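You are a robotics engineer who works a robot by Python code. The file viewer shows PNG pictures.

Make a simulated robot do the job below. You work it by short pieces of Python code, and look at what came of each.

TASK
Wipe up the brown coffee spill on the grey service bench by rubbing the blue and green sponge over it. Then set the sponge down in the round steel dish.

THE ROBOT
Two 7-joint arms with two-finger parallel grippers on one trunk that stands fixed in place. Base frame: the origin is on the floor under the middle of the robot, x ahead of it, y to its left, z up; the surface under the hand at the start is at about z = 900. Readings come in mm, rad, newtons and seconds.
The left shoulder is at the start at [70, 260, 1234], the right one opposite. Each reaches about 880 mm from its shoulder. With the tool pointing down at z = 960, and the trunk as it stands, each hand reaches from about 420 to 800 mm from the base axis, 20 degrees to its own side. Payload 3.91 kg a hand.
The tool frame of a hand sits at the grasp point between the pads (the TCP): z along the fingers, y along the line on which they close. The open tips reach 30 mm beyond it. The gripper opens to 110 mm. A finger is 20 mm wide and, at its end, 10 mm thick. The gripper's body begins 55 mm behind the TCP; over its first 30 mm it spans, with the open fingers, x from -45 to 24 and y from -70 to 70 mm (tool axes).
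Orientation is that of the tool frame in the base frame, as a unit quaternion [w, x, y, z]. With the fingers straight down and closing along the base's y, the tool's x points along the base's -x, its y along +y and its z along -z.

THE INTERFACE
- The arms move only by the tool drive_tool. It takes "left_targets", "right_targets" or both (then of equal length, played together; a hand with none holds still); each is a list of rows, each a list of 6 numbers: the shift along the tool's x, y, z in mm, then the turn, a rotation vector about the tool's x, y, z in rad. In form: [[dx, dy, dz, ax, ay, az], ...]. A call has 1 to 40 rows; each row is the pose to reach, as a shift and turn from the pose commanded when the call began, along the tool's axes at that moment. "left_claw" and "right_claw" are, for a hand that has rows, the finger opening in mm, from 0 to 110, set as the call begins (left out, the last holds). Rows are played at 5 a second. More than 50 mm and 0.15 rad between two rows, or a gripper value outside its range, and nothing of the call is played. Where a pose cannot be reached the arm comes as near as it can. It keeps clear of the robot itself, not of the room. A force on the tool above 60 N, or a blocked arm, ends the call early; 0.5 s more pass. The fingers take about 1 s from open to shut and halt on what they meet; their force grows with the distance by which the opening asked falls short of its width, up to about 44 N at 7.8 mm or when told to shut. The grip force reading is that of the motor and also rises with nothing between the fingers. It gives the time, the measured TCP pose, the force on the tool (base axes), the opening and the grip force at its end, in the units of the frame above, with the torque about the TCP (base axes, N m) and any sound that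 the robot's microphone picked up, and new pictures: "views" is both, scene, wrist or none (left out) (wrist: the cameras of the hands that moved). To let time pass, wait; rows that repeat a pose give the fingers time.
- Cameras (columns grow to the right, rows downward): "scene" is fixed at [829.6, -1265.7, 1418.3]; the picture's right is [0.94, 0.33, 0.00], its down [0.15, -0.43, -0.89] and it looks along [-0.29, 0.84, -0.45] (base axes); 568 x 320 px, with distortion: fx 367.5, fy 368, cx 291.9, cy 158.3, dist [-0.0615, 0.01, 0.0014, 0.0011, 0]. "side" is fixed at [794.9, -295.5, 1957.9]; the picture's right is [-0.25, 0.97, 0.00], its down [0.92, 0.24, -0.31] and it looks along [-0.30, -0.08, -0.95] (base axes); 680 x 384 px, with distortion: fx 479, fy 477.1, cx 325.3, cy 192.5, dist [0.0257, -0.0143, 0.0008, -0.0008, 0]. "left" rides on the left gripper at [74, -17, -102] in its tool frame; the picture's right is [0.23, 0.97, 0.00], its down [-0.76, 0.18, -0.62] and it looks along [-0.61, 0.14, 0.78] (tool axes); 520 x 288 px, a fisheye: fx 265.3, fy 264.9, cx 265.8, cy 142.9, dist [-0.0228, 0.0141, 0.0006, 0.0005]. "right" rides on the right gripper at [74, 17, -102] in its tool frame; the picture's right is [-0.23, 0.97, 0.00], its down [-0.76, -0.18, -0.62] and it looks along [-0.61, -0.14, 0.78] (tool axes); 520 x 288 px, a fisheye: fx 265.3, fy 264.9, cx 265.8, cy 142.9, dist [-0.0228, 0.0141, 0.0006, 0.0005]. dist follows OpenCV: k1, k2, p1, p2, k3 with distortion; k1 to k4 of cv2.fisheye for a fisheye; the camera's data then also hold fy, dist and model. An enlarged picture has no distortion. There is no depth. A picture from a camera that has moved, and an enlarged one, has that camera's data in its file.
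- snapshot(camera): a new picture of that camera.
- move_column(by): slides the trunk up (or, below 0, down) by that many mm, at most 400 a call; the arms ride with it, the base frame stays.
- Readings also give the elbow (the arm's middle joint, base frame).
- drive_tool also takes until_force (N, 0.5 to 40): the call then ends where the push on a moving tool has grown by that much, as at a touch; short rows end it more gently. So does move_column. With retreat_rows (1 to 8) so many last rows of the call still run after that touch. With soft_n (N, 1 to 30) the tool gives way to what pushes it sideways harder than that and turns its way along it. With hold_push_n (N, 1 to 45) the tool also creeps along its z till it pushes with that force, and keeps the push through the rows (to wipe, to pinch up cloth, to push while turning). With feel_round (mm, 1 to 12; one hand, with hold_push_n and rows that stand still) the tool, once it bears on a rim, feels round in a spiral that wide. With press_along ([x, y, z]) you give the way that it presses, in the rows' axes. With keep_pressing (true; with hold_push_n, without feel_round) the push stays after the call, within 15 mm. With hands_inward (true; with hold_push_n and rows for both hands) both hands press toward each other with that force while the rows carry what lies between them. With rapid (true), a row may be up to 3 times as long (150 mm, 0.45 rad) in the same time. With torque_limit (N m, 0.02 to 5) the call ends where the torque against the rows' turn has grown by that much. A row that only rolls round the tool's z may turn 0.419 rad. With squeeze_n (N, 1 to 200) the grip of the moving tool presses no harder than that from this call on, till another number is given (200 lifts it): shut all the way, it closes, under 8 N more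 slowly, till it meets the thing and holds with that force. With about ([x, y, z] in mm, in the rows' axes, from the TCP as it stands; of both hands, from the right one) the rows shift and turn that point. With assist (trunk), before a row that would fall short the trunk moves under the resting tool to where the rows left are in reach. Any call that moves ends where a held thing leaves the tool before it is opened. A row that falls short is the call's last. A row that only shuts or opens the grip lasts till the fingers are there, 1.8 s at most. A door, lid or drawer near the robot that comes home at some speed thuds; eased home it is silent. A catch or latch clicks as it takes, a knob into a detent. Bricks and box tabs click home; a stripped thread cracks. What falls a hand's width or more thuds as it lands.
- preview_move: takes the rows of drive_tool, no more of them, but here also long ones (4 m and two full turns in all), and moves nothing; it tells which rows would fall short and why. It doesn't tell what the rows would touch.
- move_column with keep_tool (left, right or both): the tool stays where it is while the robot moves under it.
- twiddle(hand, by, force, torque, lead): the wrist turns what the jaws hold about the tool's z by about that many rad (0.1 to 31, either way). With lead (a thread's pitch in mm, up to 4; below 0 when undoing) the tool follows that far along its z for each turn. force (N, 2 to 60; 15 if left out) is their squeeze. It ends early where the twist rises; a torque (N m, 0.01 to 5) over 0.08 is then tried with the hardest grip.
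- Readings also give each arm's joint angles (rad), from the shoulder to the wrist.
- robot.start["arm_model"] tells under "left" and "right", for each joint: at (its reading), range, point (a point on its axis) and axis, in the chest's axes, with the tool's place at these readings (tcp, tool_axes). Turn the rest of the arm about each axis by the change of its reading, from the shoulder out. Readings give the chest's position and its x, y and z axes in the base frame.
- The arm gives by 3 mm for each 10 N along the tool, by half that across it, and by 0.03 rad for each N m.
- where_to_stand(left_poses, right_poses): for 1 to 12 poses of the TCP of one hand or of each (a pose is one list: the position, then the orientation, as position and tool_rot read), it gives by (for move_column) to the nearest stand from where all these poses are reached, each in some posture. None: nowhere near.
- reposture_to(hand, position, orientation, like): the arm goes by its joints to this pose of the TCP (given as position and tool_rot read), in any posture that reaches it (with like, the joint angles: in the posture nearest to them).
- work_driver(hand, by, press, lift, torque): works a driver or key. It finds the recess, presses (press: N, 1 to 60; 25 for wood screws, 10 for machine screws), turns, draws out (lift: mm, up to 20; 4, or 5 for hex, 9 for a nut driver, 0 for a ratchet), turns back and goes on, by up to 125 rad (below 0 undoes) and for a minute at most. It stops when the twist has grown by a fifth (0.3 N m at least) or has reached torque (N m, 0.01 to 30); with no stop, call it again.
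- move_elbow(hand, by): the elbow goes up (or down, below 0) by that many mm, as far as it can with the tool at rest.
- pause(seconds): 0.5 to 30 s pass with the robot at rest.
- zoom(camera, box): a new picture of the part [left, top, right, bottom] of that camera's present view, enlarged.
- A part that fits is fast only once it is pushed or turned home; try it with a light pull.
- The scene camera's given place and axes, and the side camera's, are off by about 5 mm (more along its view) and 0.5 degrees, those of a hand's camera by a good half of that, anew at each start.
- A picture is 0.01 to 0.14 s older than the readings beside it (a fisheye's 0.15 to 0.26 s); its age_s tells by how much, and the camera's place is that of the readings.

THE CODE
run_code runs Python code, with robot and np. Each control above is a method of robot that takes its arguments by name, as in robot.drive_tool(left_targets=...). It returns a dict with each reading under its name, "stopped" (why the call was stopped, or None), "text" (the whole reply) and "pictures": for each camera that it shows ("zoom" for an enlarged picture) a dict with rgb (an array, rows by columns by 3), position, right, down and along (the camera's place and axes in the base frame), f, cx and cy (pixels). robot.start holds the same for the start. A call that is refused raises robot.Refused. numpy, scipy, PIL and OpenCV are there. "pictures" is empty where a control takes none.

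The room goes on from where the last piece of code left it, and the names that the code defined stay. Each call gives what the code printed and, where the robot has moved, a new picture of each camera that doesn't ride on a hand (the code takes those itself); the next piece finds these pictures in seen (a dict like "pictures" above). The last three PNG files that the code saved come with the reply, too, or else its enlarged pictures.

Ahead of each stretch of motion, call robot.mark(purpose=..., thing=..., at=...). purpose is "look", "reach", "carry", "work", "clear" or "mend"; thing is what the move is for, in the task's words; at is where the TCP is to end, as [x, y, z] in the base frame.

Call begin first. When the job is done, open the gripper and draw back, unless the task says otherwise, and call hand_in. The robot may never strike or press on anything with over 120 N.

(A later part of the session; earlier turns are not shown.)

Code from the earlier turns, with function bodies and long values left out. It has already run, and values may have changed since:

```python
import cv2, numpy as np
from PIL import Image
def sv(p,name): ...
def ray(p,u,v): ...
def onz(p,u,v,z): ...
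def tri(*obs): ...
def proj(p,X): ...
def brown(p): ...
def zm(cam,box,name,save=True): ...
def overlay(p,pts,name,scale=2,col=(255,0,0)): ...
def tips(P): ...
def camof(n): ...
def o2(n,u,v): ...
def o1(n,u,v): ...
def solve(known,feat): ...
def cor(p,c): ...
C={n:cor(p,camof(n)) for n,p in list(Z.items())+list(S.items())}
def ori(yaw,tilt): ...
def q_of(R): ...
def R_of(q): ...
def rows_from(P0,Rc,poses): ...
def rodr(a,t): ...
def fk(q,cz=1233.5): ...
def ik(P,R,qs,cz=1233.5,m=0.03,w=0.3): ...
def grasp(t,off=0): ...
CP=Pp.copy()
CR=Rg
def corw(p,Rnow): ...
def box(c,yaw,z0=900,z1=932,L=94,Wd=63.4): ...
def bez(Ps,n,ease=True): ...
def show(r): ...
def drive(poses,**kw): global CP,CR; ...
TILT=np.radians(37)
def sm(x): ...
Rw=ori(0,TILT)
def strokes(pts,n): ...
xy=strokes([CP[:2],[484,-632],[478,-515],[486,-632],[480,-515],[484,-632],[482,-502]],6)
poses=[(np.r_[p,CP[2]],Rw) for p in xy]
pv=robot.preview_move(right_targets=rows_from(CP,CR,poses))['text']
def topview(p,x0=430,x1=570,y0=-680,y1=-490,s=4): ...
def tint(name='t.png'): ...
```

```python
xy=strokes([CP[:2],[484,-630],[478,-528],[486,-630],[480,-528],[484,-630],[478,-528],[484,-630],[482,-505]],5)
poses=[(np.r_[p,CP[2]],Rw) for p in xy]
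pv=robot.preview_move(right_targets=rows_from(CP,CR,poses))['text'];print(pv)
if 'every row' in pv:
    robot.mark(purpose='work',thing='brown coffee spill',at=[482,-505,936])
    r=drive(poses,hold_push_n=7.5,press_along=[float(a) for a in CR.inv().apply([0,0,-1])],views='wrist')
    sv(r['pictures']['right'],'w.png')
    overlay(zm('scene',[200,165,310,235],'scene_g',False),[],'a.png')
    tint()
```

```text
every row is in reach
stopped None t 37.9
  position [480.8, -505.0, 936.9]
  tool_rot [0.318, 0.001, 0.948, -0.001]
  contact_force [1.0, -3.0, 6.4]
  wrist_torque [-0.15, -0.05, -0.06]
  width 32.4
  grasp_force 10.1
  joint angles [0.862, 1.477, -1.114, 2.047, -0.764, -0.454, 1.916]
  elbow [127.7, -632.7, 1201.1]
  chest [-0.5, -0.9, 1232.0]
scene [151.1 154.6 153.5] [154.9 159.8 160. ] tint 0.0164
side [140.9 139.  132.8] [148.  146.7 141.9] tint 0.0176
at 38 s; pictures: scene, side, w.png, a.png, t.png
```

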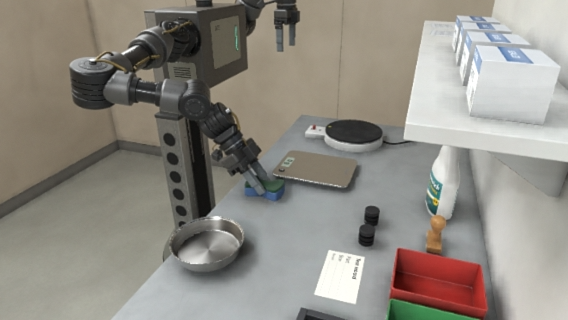

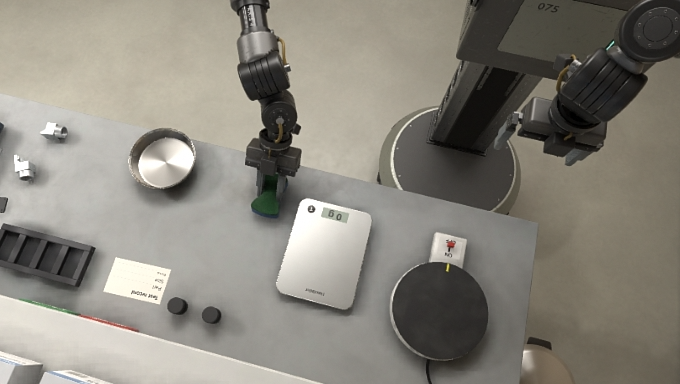

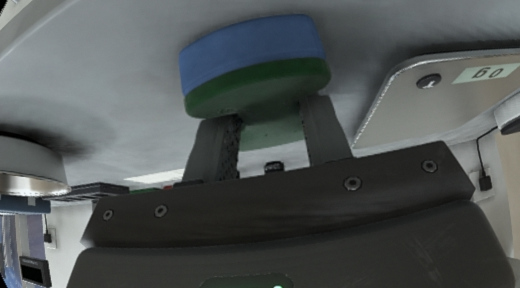

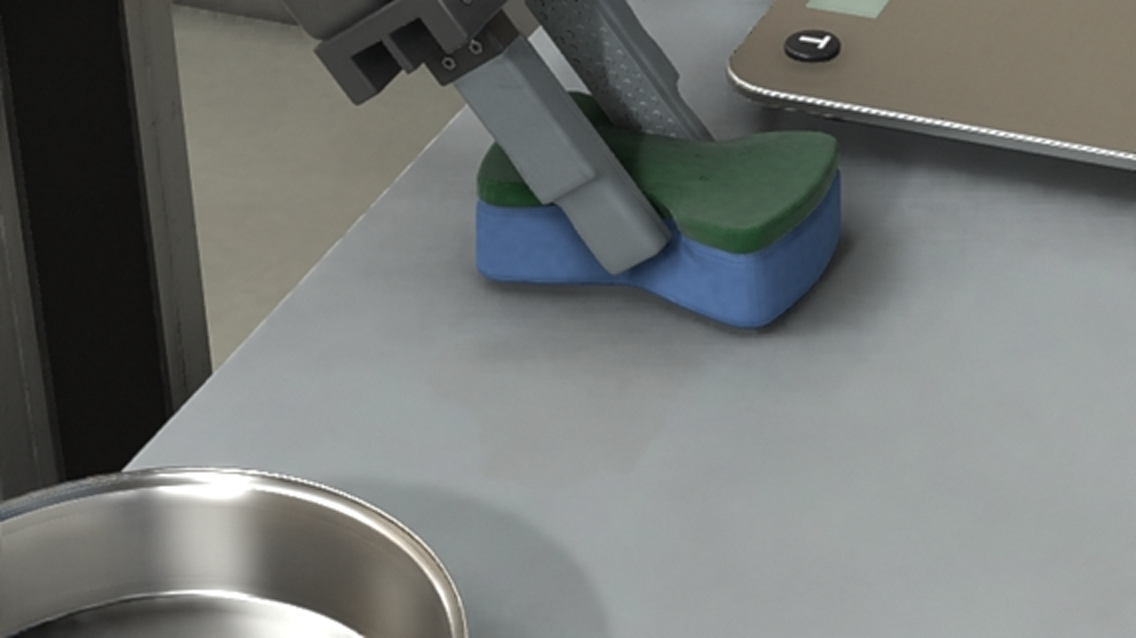

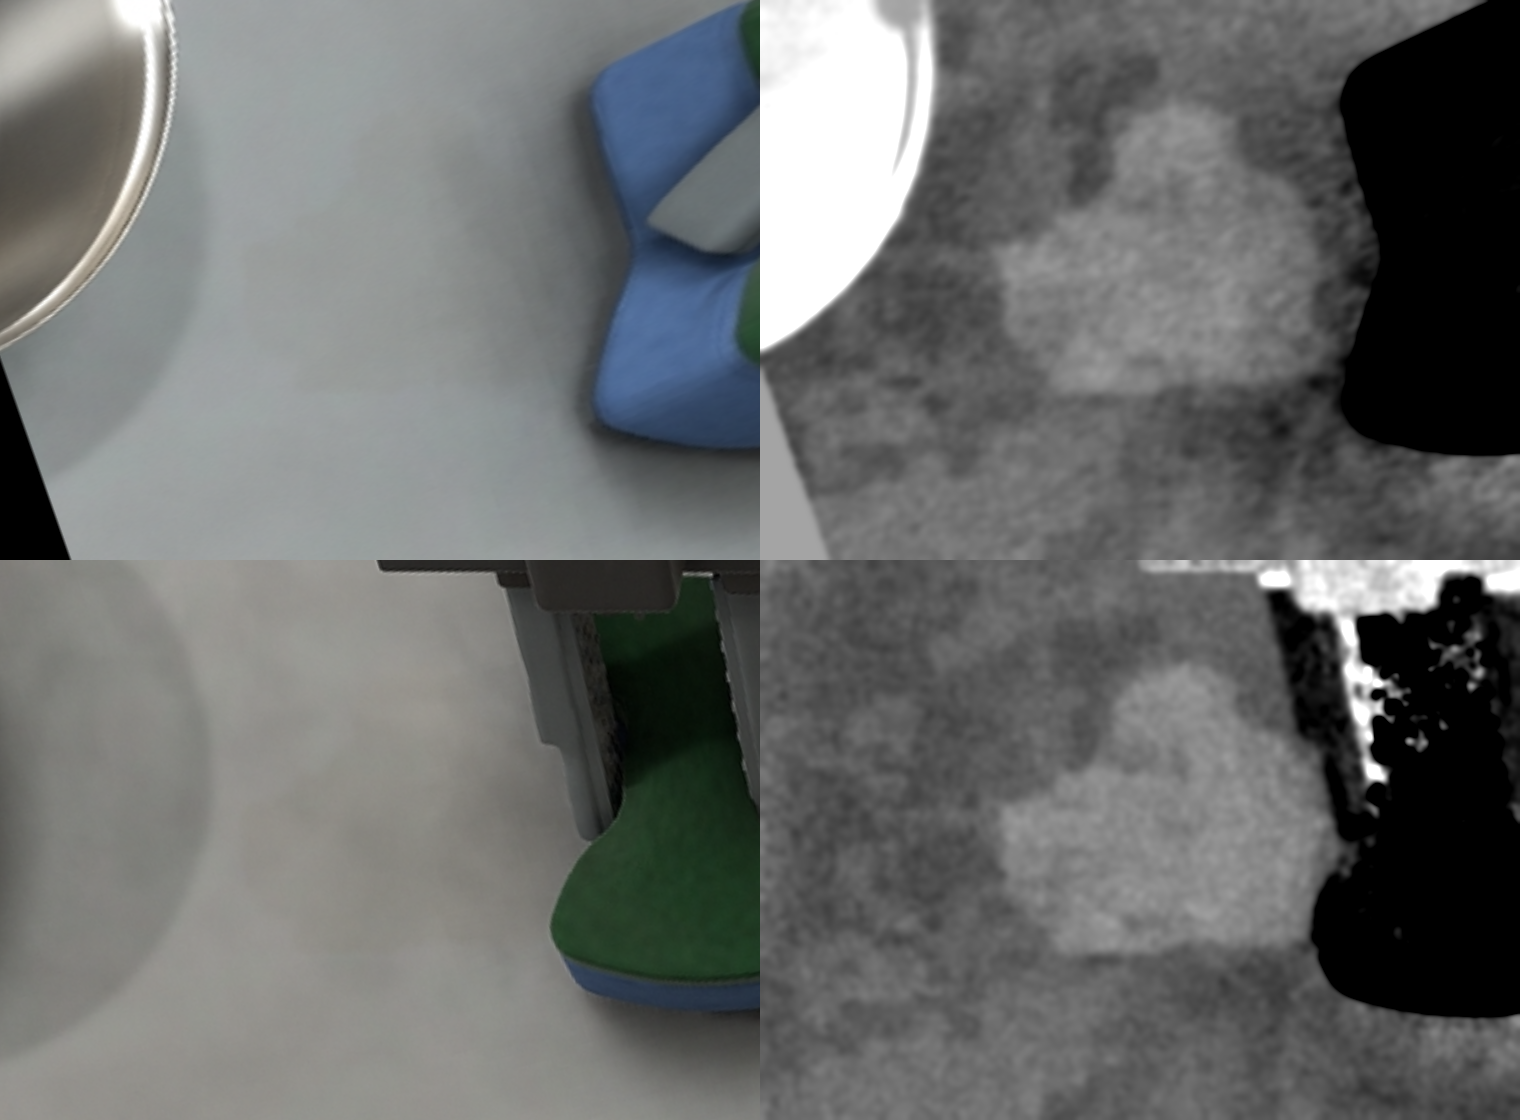

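```python
xy=strokes([CP[:2],[484,-630],[479,-525],[483,-630]],7)
poses=[(np.r_[p,CP[2]],Rw) for p in xy]
pv=robot.preview_move(right_targets=rows_from(CP,CR,poses))['text'];print(pv)
if 'every row' in pv:
    robot.mark(purpose='work',thing='brown coffee spill',at=[483,-630,936])
    r=drive(poses,hold_push_n=7,press_along=[float(a) for a in CR.inv().apply([0,0,-1])],views='wrist')
    sv(r['pictures']['right'],'w.png')
    overlay(zm('scene',[160,170,310,280],'scene_g',False),[],'a.png')
    overlay(zm('side',[115,115,285,225],'side_g',False),[],'b.png',2)
# dish floor
for z in (903,907,911):
    for p,pts in ((C['side_spill'],[(144,190),(152,155),(185,116),(240,98),(290,107),(322,135),(165,245),(195,265)]),(C['scene_spill'],[(134,222),(150,193),(195,158),(265,140),(320,152),(350,180)])):
        P=np.array([onz(p,u,v,z)[:2] for u,v in pts]); A=np.c_[2*P,np.ones(len(P))]; s=np.linalg.lstsq(A,(P**2).sum(1),rcond=None)[0]; print(z,s[:2],np.sqrt(s[2]+s[:2]@s[:2]))
```

```text
every row is in reach
stopped None t 42.4
  position [483.7, -625.7, 936.6]
  tool_rot [0.318, -0.002, 0.948, 0.007]
  contact_force [0.2, 3.8, 6.8]
  wrist_torque [0.18, -0.06, 0.03]
  width 32.4
  grasp_force 10.9
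  joint angles [0.766, 1.566, -1.073, 1.7, -0.621, -0.094, 1.649]
  elbow [100.6, -638.1, 1222.2]
  chest [-1.0, 0.6, 1231.8]
903 [ 473.2 -765.3] 63.222511075142876
903 [ 471.1 -751.7] 64.54274654475715
907 [ 474.5 -763.5] 62.98063135019265
907 [ 473.9 -755.7] 64.04667505891706
911 [ 475.7 -761.7] 62.73875162524563
911 [ 476.7 -759.6] 63.55060357308392
at 42 s; pictures: scene, side, w.png, a.png, b.png
```

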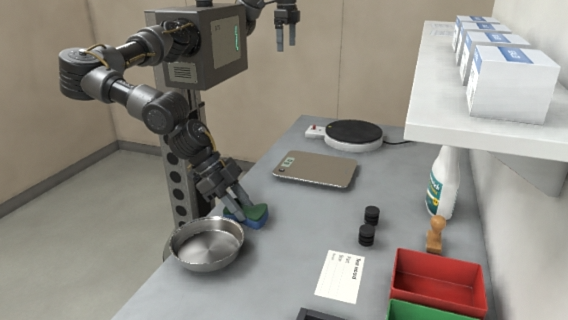

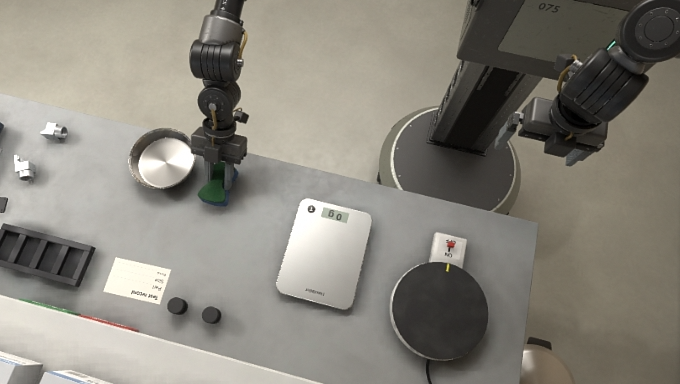

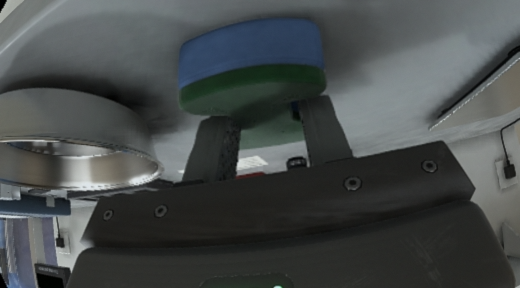

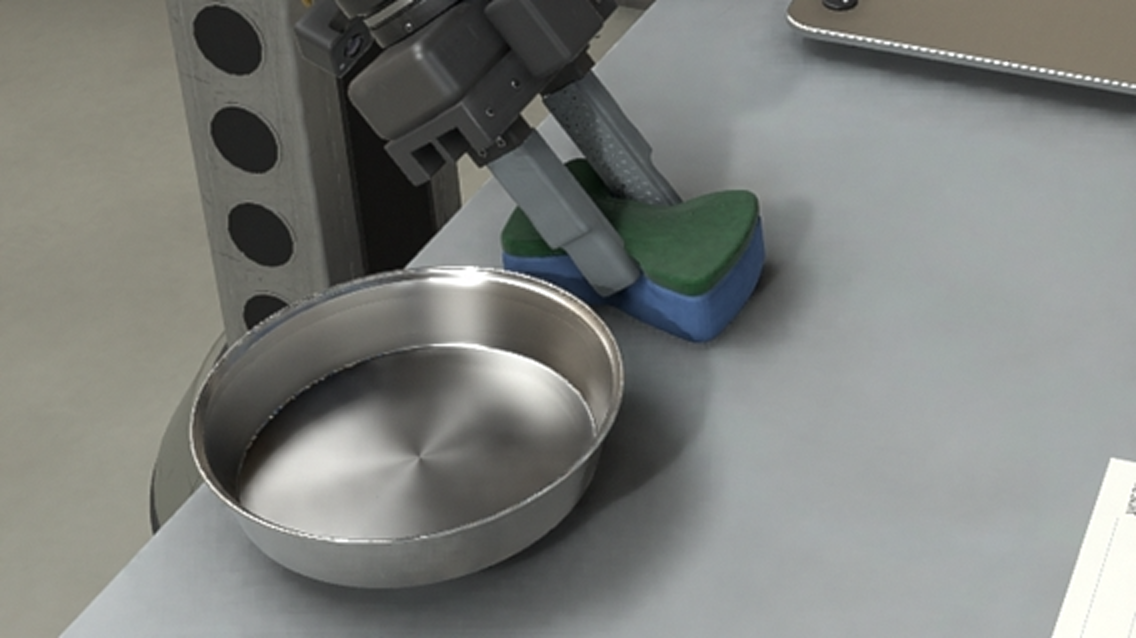

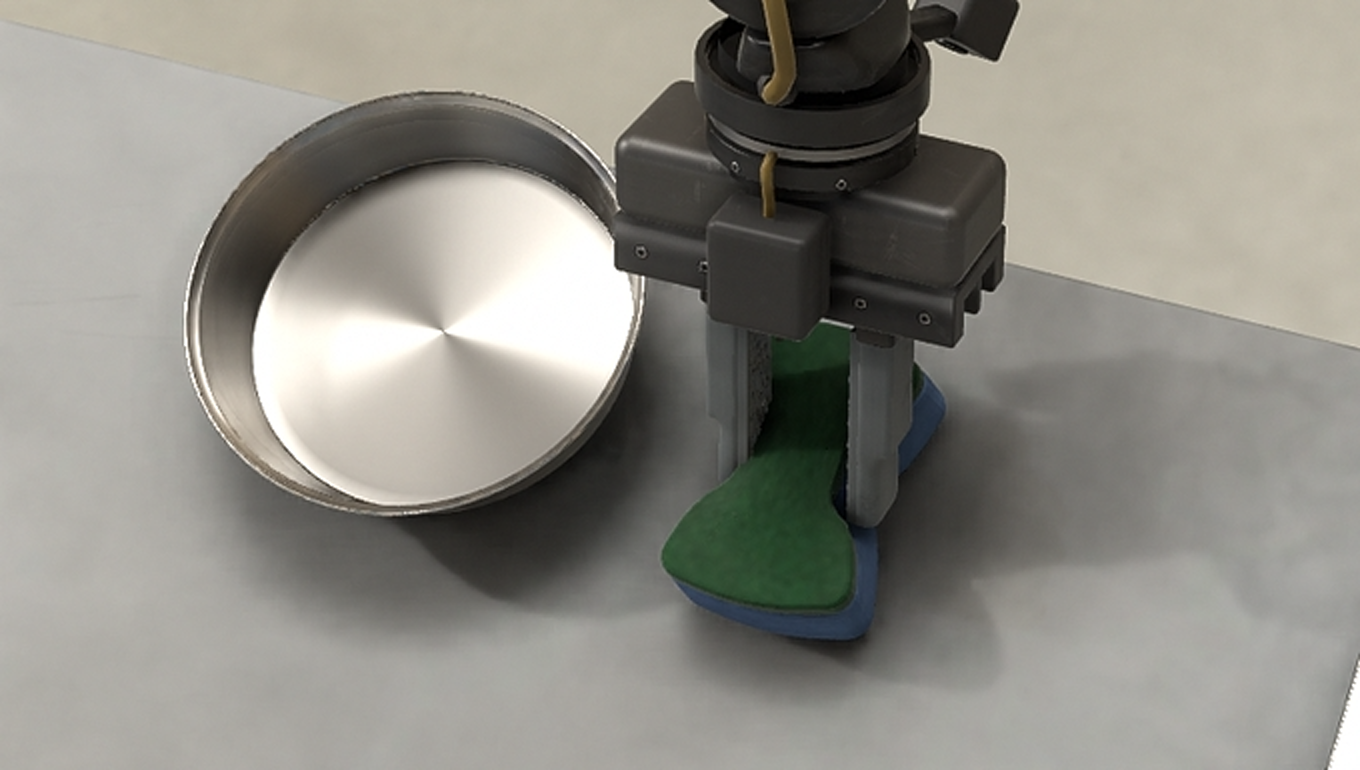

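```python
Pd=np.array([462.5,-760.5,952.5])
path,u=bez([CP,CP+[0,3,75],CP+[0,-10,105],Pd+[0,10,85],Pd+[0,-3,55],Pd],14)
print(path)
poses=[(P,Rw) for P in path]
pv=robot.preview_move(right_targets=rows_from(CP,CR,poses))['text'];print(pv)
if 'every row' in pv:
    robot.mark(purpose='carry',thing='blue and green sponge',at=Pd.tolist())
    r=drive(poses,views='wrist')
    overlay(zm('scene',[150,170,300,280],'scene_g',False),[],'a.png')
    overlay(zm('side',[95,95,265,205],'side_g',False),[],'b.png',2)
    tint()
```

```text
[[ 483.7 -625.5  943.6]
 [ 483.7 -625.5  955.5]
 [ 483.5 -626.7  971.3]
 [ 482.8 -631.6  989.6]
 [ 481.  -643.5 1007.2]
 [ 478.  -662.8 1019.1]
 [ 474.3 -685.8 1024. ]
 [ 470.5 -709.3 1022.8]
 [ 467.  -730.9 1015.9]
 [ 464.4 -747.9 1003.2]
 [ 463.  -757.4  986.9]
 [ 462.6 -760.4  971.4]
 [ 462.5 -760.8  959.5]
 [ 462.5 -760.5  952.5]]
every row is in reach
stopped None t 45.7
  position [462.6, -762.4, 953.5]
  tool_rot [0.316, 0.001, 0.949, -0.002]
  contact_force [-0.2, 0.9, 6.9]
  wrist_torque [0.03, -0.03, -0.03]
  width 32.6
  grasp_force 9.9
  joint angles [0.749, 1.552, -0.995, 1.223, -0.709, 0.244, 1.349]
  elbow [106.2, -638.1, 1218.3]
  chest [0.0, 1.3, 1232.2]
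scene [156.4 159.8 158. ] [146.3 150.5 150.1] tint 0.0156
side [159.9 157.3 150.3] [151.5 150.  144.7] tint 0.0161
at 46 s; pictures: scene, side, a.png, b.png, t.png
```

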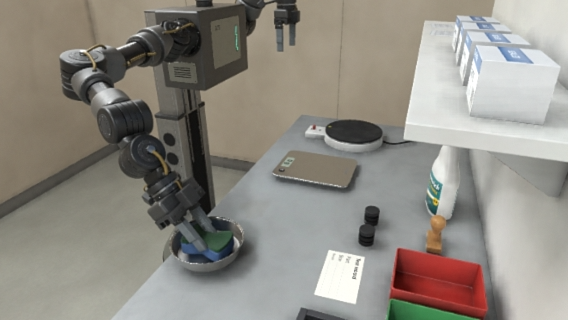

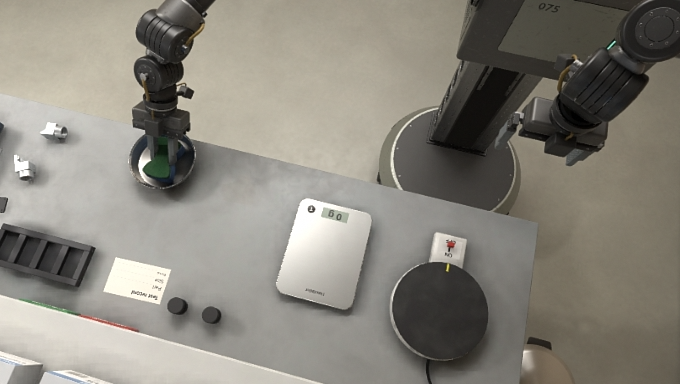

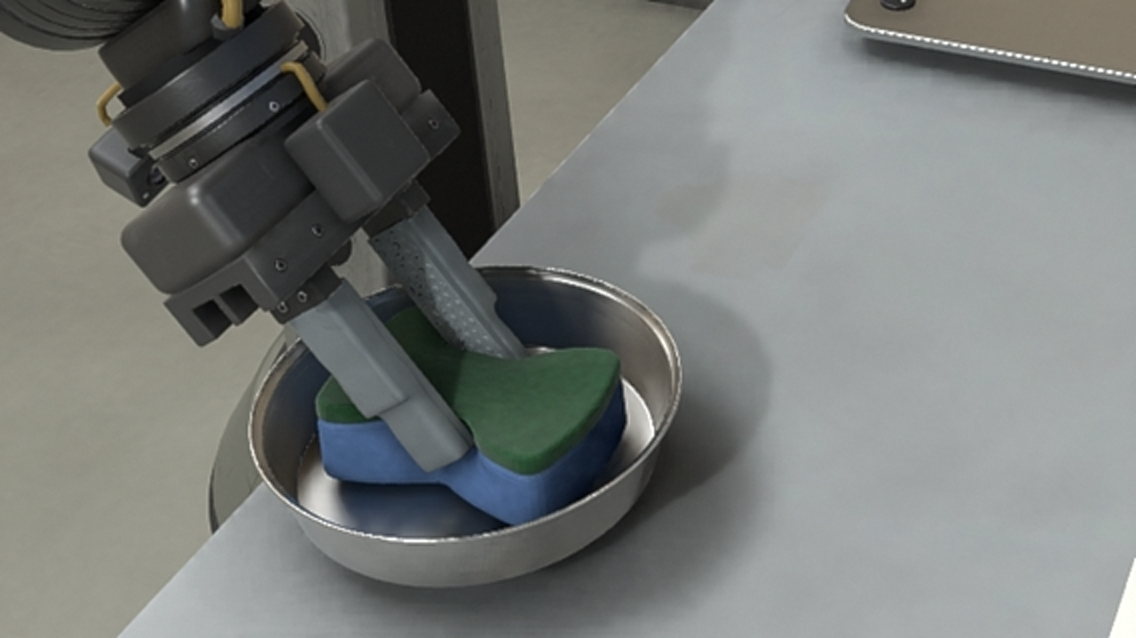

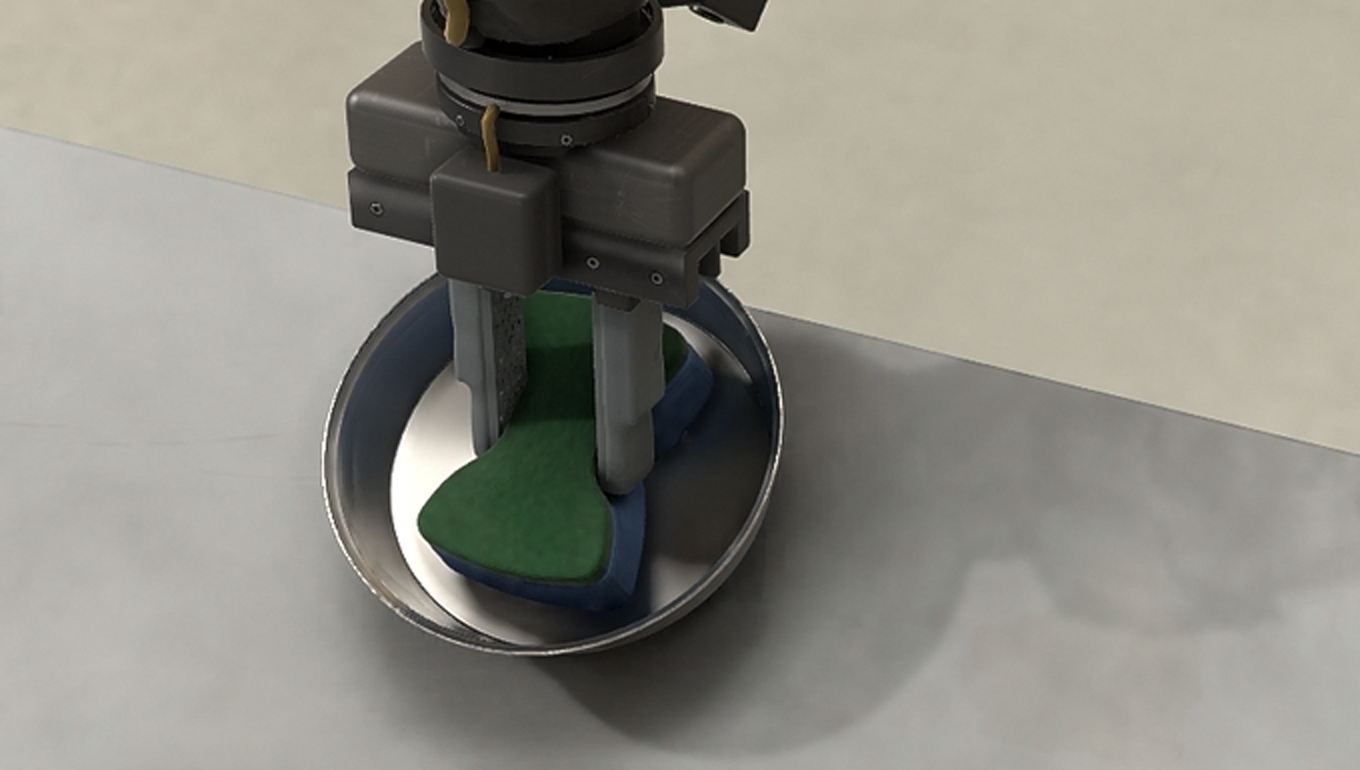

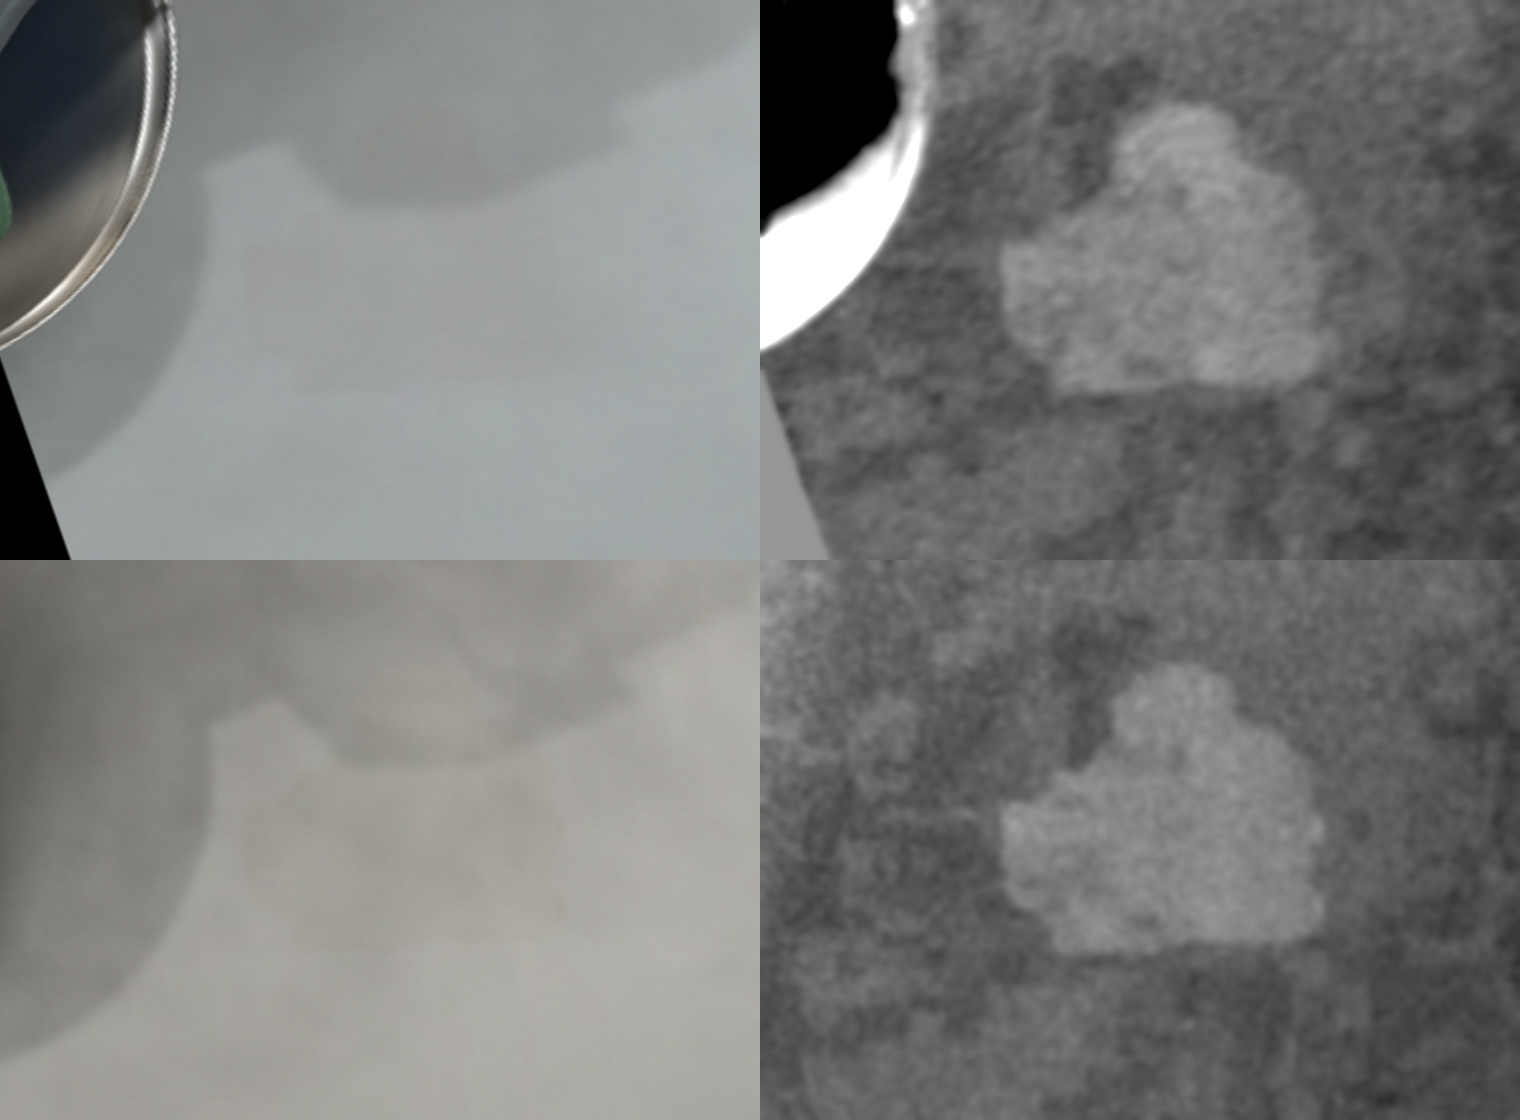

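```python
r=robot.pause(seconds=12);show(r)
tint()
```

```text
stopped None t 57.7
  position [462.6, -762.5, 953.5]
  tool_rot [0.316, 0.001, 0.949, -0.002]
  contact_force [-0.3, -0.7, 6.2]
  wrist_torque [0.01, -0.04, -0.02]
  width 32.6
  grasp_force 10.2
  joint angles [0.75, 1.552, -0.993, 1.222, -0.71, 0.244, 1.347]
  elbow [106.2, -638.1, 1218.3]
  chest [0.0, 1.2, 1232.1]
scene [158.7 163.1 163.5] [146.2 150.4 150. ] tint -0.0042
side [162.2 160.5 155.5] [151.4 149.9 144.6] tint -0.0037
at 58 s; pictures: scene, side, t.png
```

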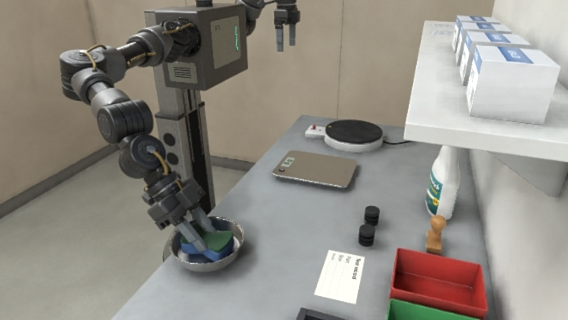

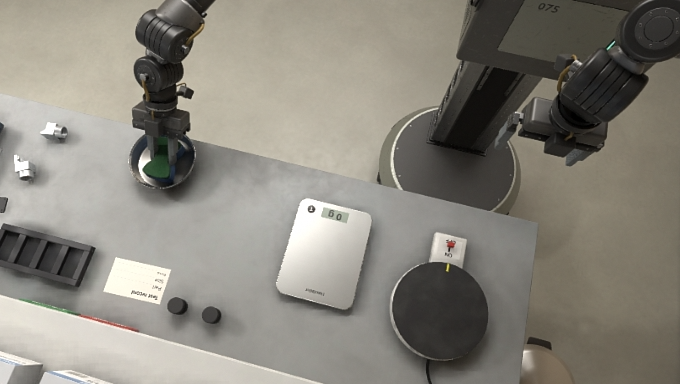

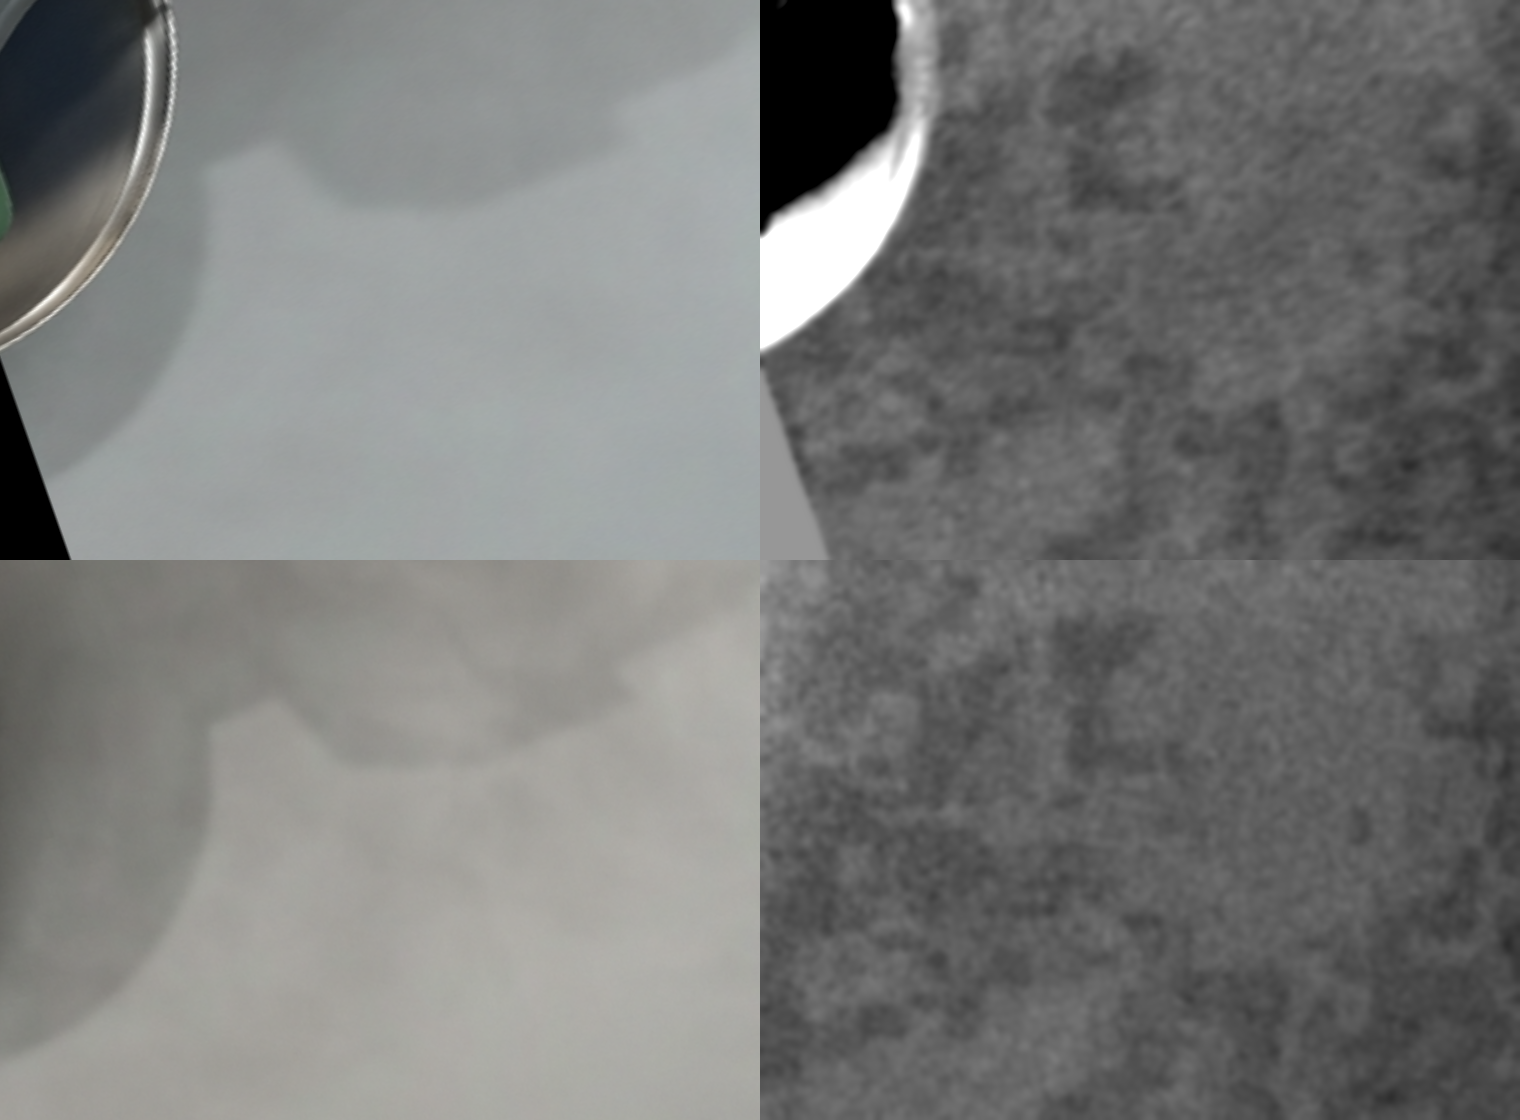

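```python
Pe=np.array([420.,-730,1090])
path,u=bez([CP,CP+[-12,0,70],Pe],7)
poses=[(P,Rw) for P in path]
pv=robot.preview_move(right_targets=rows_from(CP,CR,poses))['text'];print(pv)
robot.mark(purpose='clear',thing='blue and green sponge',at=Pe.tolist())
r=drive([(CP,Rw)],right_claw=80)
if 'every row' in pv and r['right_width']>74:
    r=drive(poses,views='wrist');print(r['text'])
    sv(r['pictures']['right'],'w.png')
overlay(zm('scene',[150,170,300,280],'scene_g',False),[],'a.png')
overlay(zm('side',[110,110,290,225],'side_g',False),[],'b.png',2)
```

```text
every row is in reach
stopped None t 59.7
  position [462.1, -763.0, 954.8]
  tool_rot [0.318, 0.0, 0.948, -0.002]
  contact_force [-0.5, -0.1, -0.8]
  wrist_torque [-0.03, 0.02, -0.02]
  width 79.5
  grasp_force 0.2
  joint angles [0.749, 1.555, -0.991, 1.227, -0.707, 0.244, 1.353]
  elbow [104.1, -639.3, 1220.1]
  chest [-1.0, 0.3, 1232.2]
stopped None t 61.4
  position [420.1, -731.4, 1087.2]
  tool_rot [0.313, 0.001, 0.95, -0.003]
  contact_force [-0.8, 0.0, -1.1]
  wrist_torque [0.02, 0.0, 0.0]
  width 79.5
  grasp_force 0.0
  joint angles [0.855, 1.772, -0.81, 1.513, -0.993, 0.22, 1.477]
  elbow [45.7, -631.6, 1283.8]
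  chest [-1.2, 0.4, 1232.2]
clock: 61.4
left_position: [383.9, -33.8, 1219.0]
left_tool_rot: [0.001, 0.001, 1.0, 0.0]
left_contact_force: [-0.5, 0.3, -0.2]
left_wrist_torque: [0.02, 0.03, 0.03]
left_width: 110.0
left_grasp_force: 0.2
left_joint angles: [2.602, -0.08, -1.998, 1.824, -0.74, 0.864, -2.655]
left_elbow: [274.2, 202.8, 1545.2]
right_position: [420.1, -731.4, 1087.2]
right_tool_rot: [0.313, 0.001, 0.95, -0.003]
right_contact_force: [-0.8, 0.0, -1.1]
right_wrist_torque: [0.02, 0.0, 0.0]
right_width: 79.5
right_grasp_force: 0.0
right_joint angles: [0.855, 1.772, -0.81, 1.513, -0.993, 0.22, 1.477]
right_elbow: [45.7, -631.6, 1283.8]
right joints allow a turn about the tool's z of: [1.571, -5.585]
trunk travel left (down, up): [-741.0, 199.0]
chest position: [-1.2, 0.4, 1232.2]
chest axes: [[1.0, 0.0, 0.0001], [0.0, 1.0, 0.0001], [-0.0001, -0.0001, 1.0]]
at 61 s; pictures: scene, side, w.png, a.png, b.png
```

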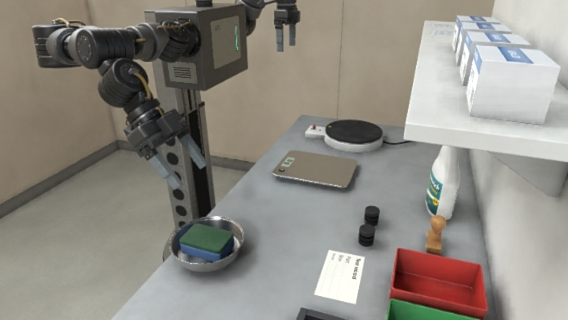

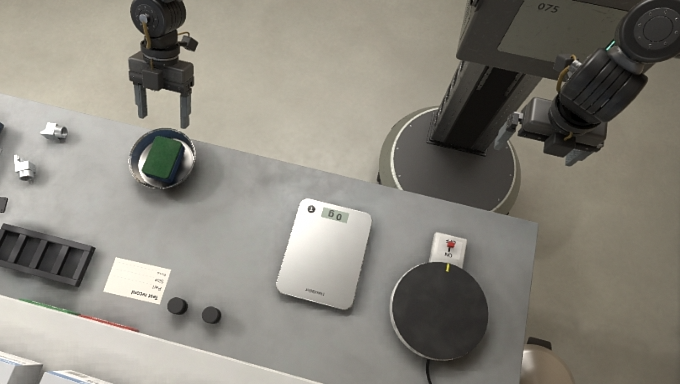

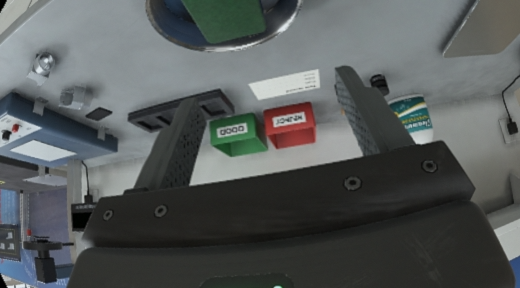

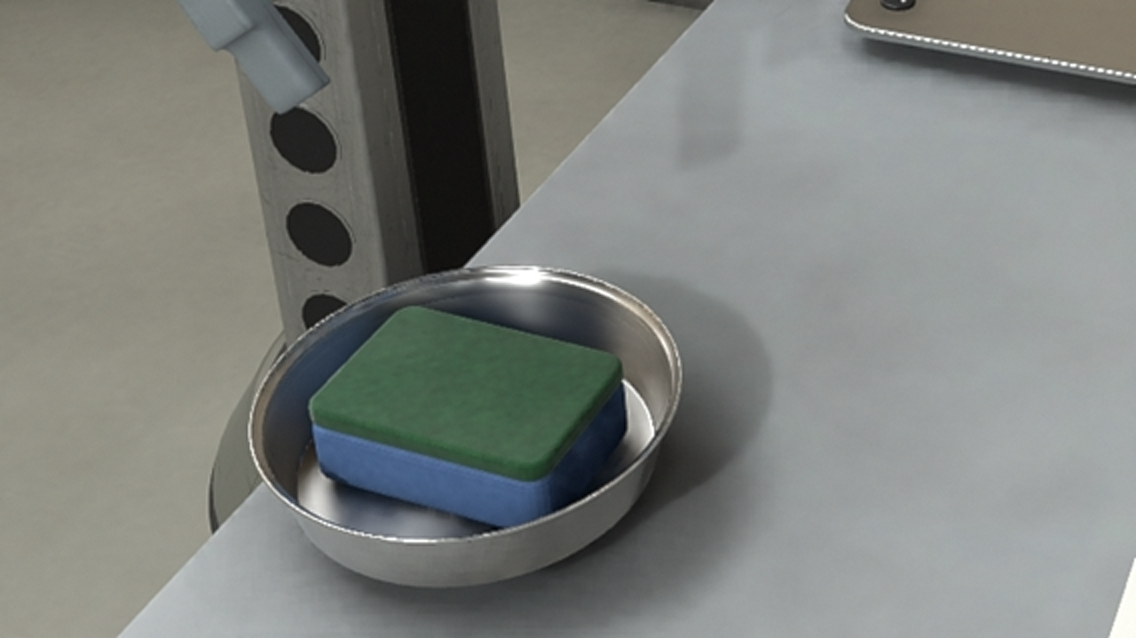

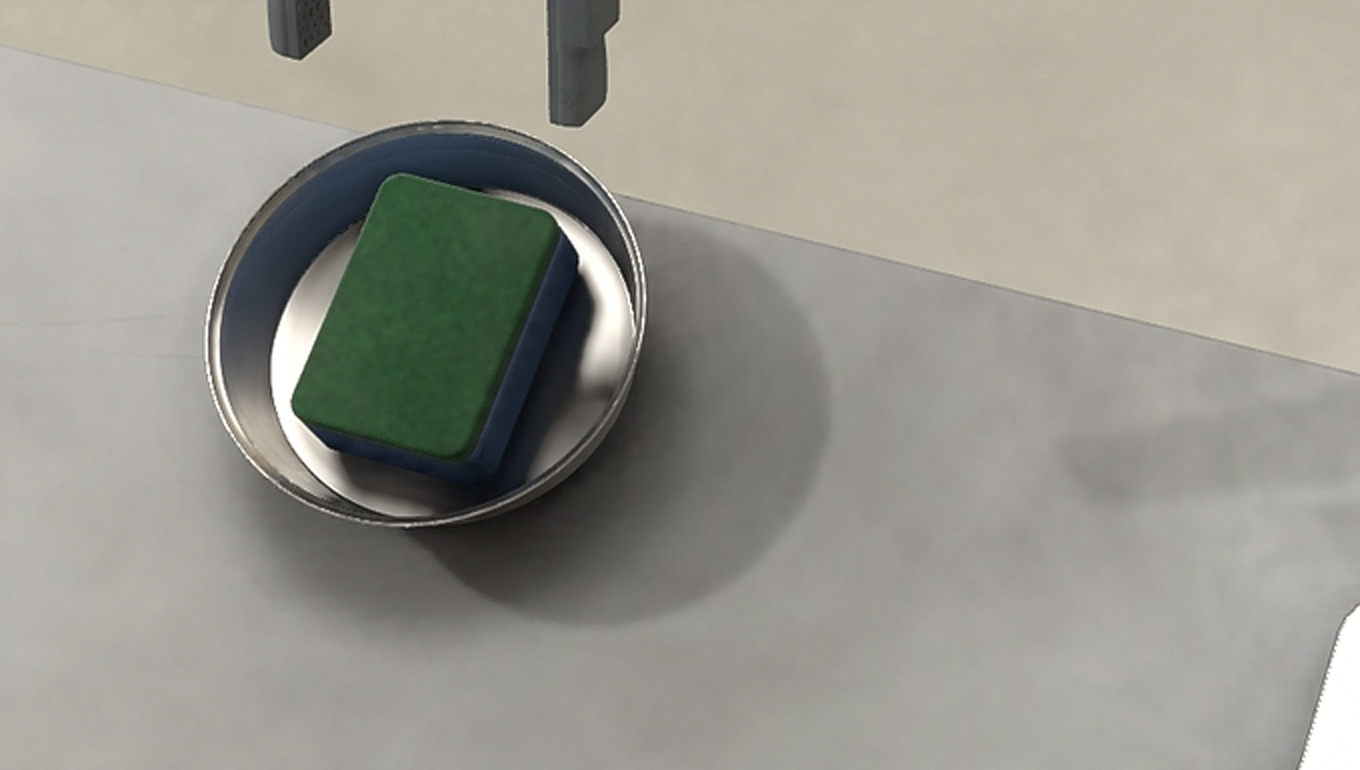

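Request:
hand_in()

```text
Handed in.
```

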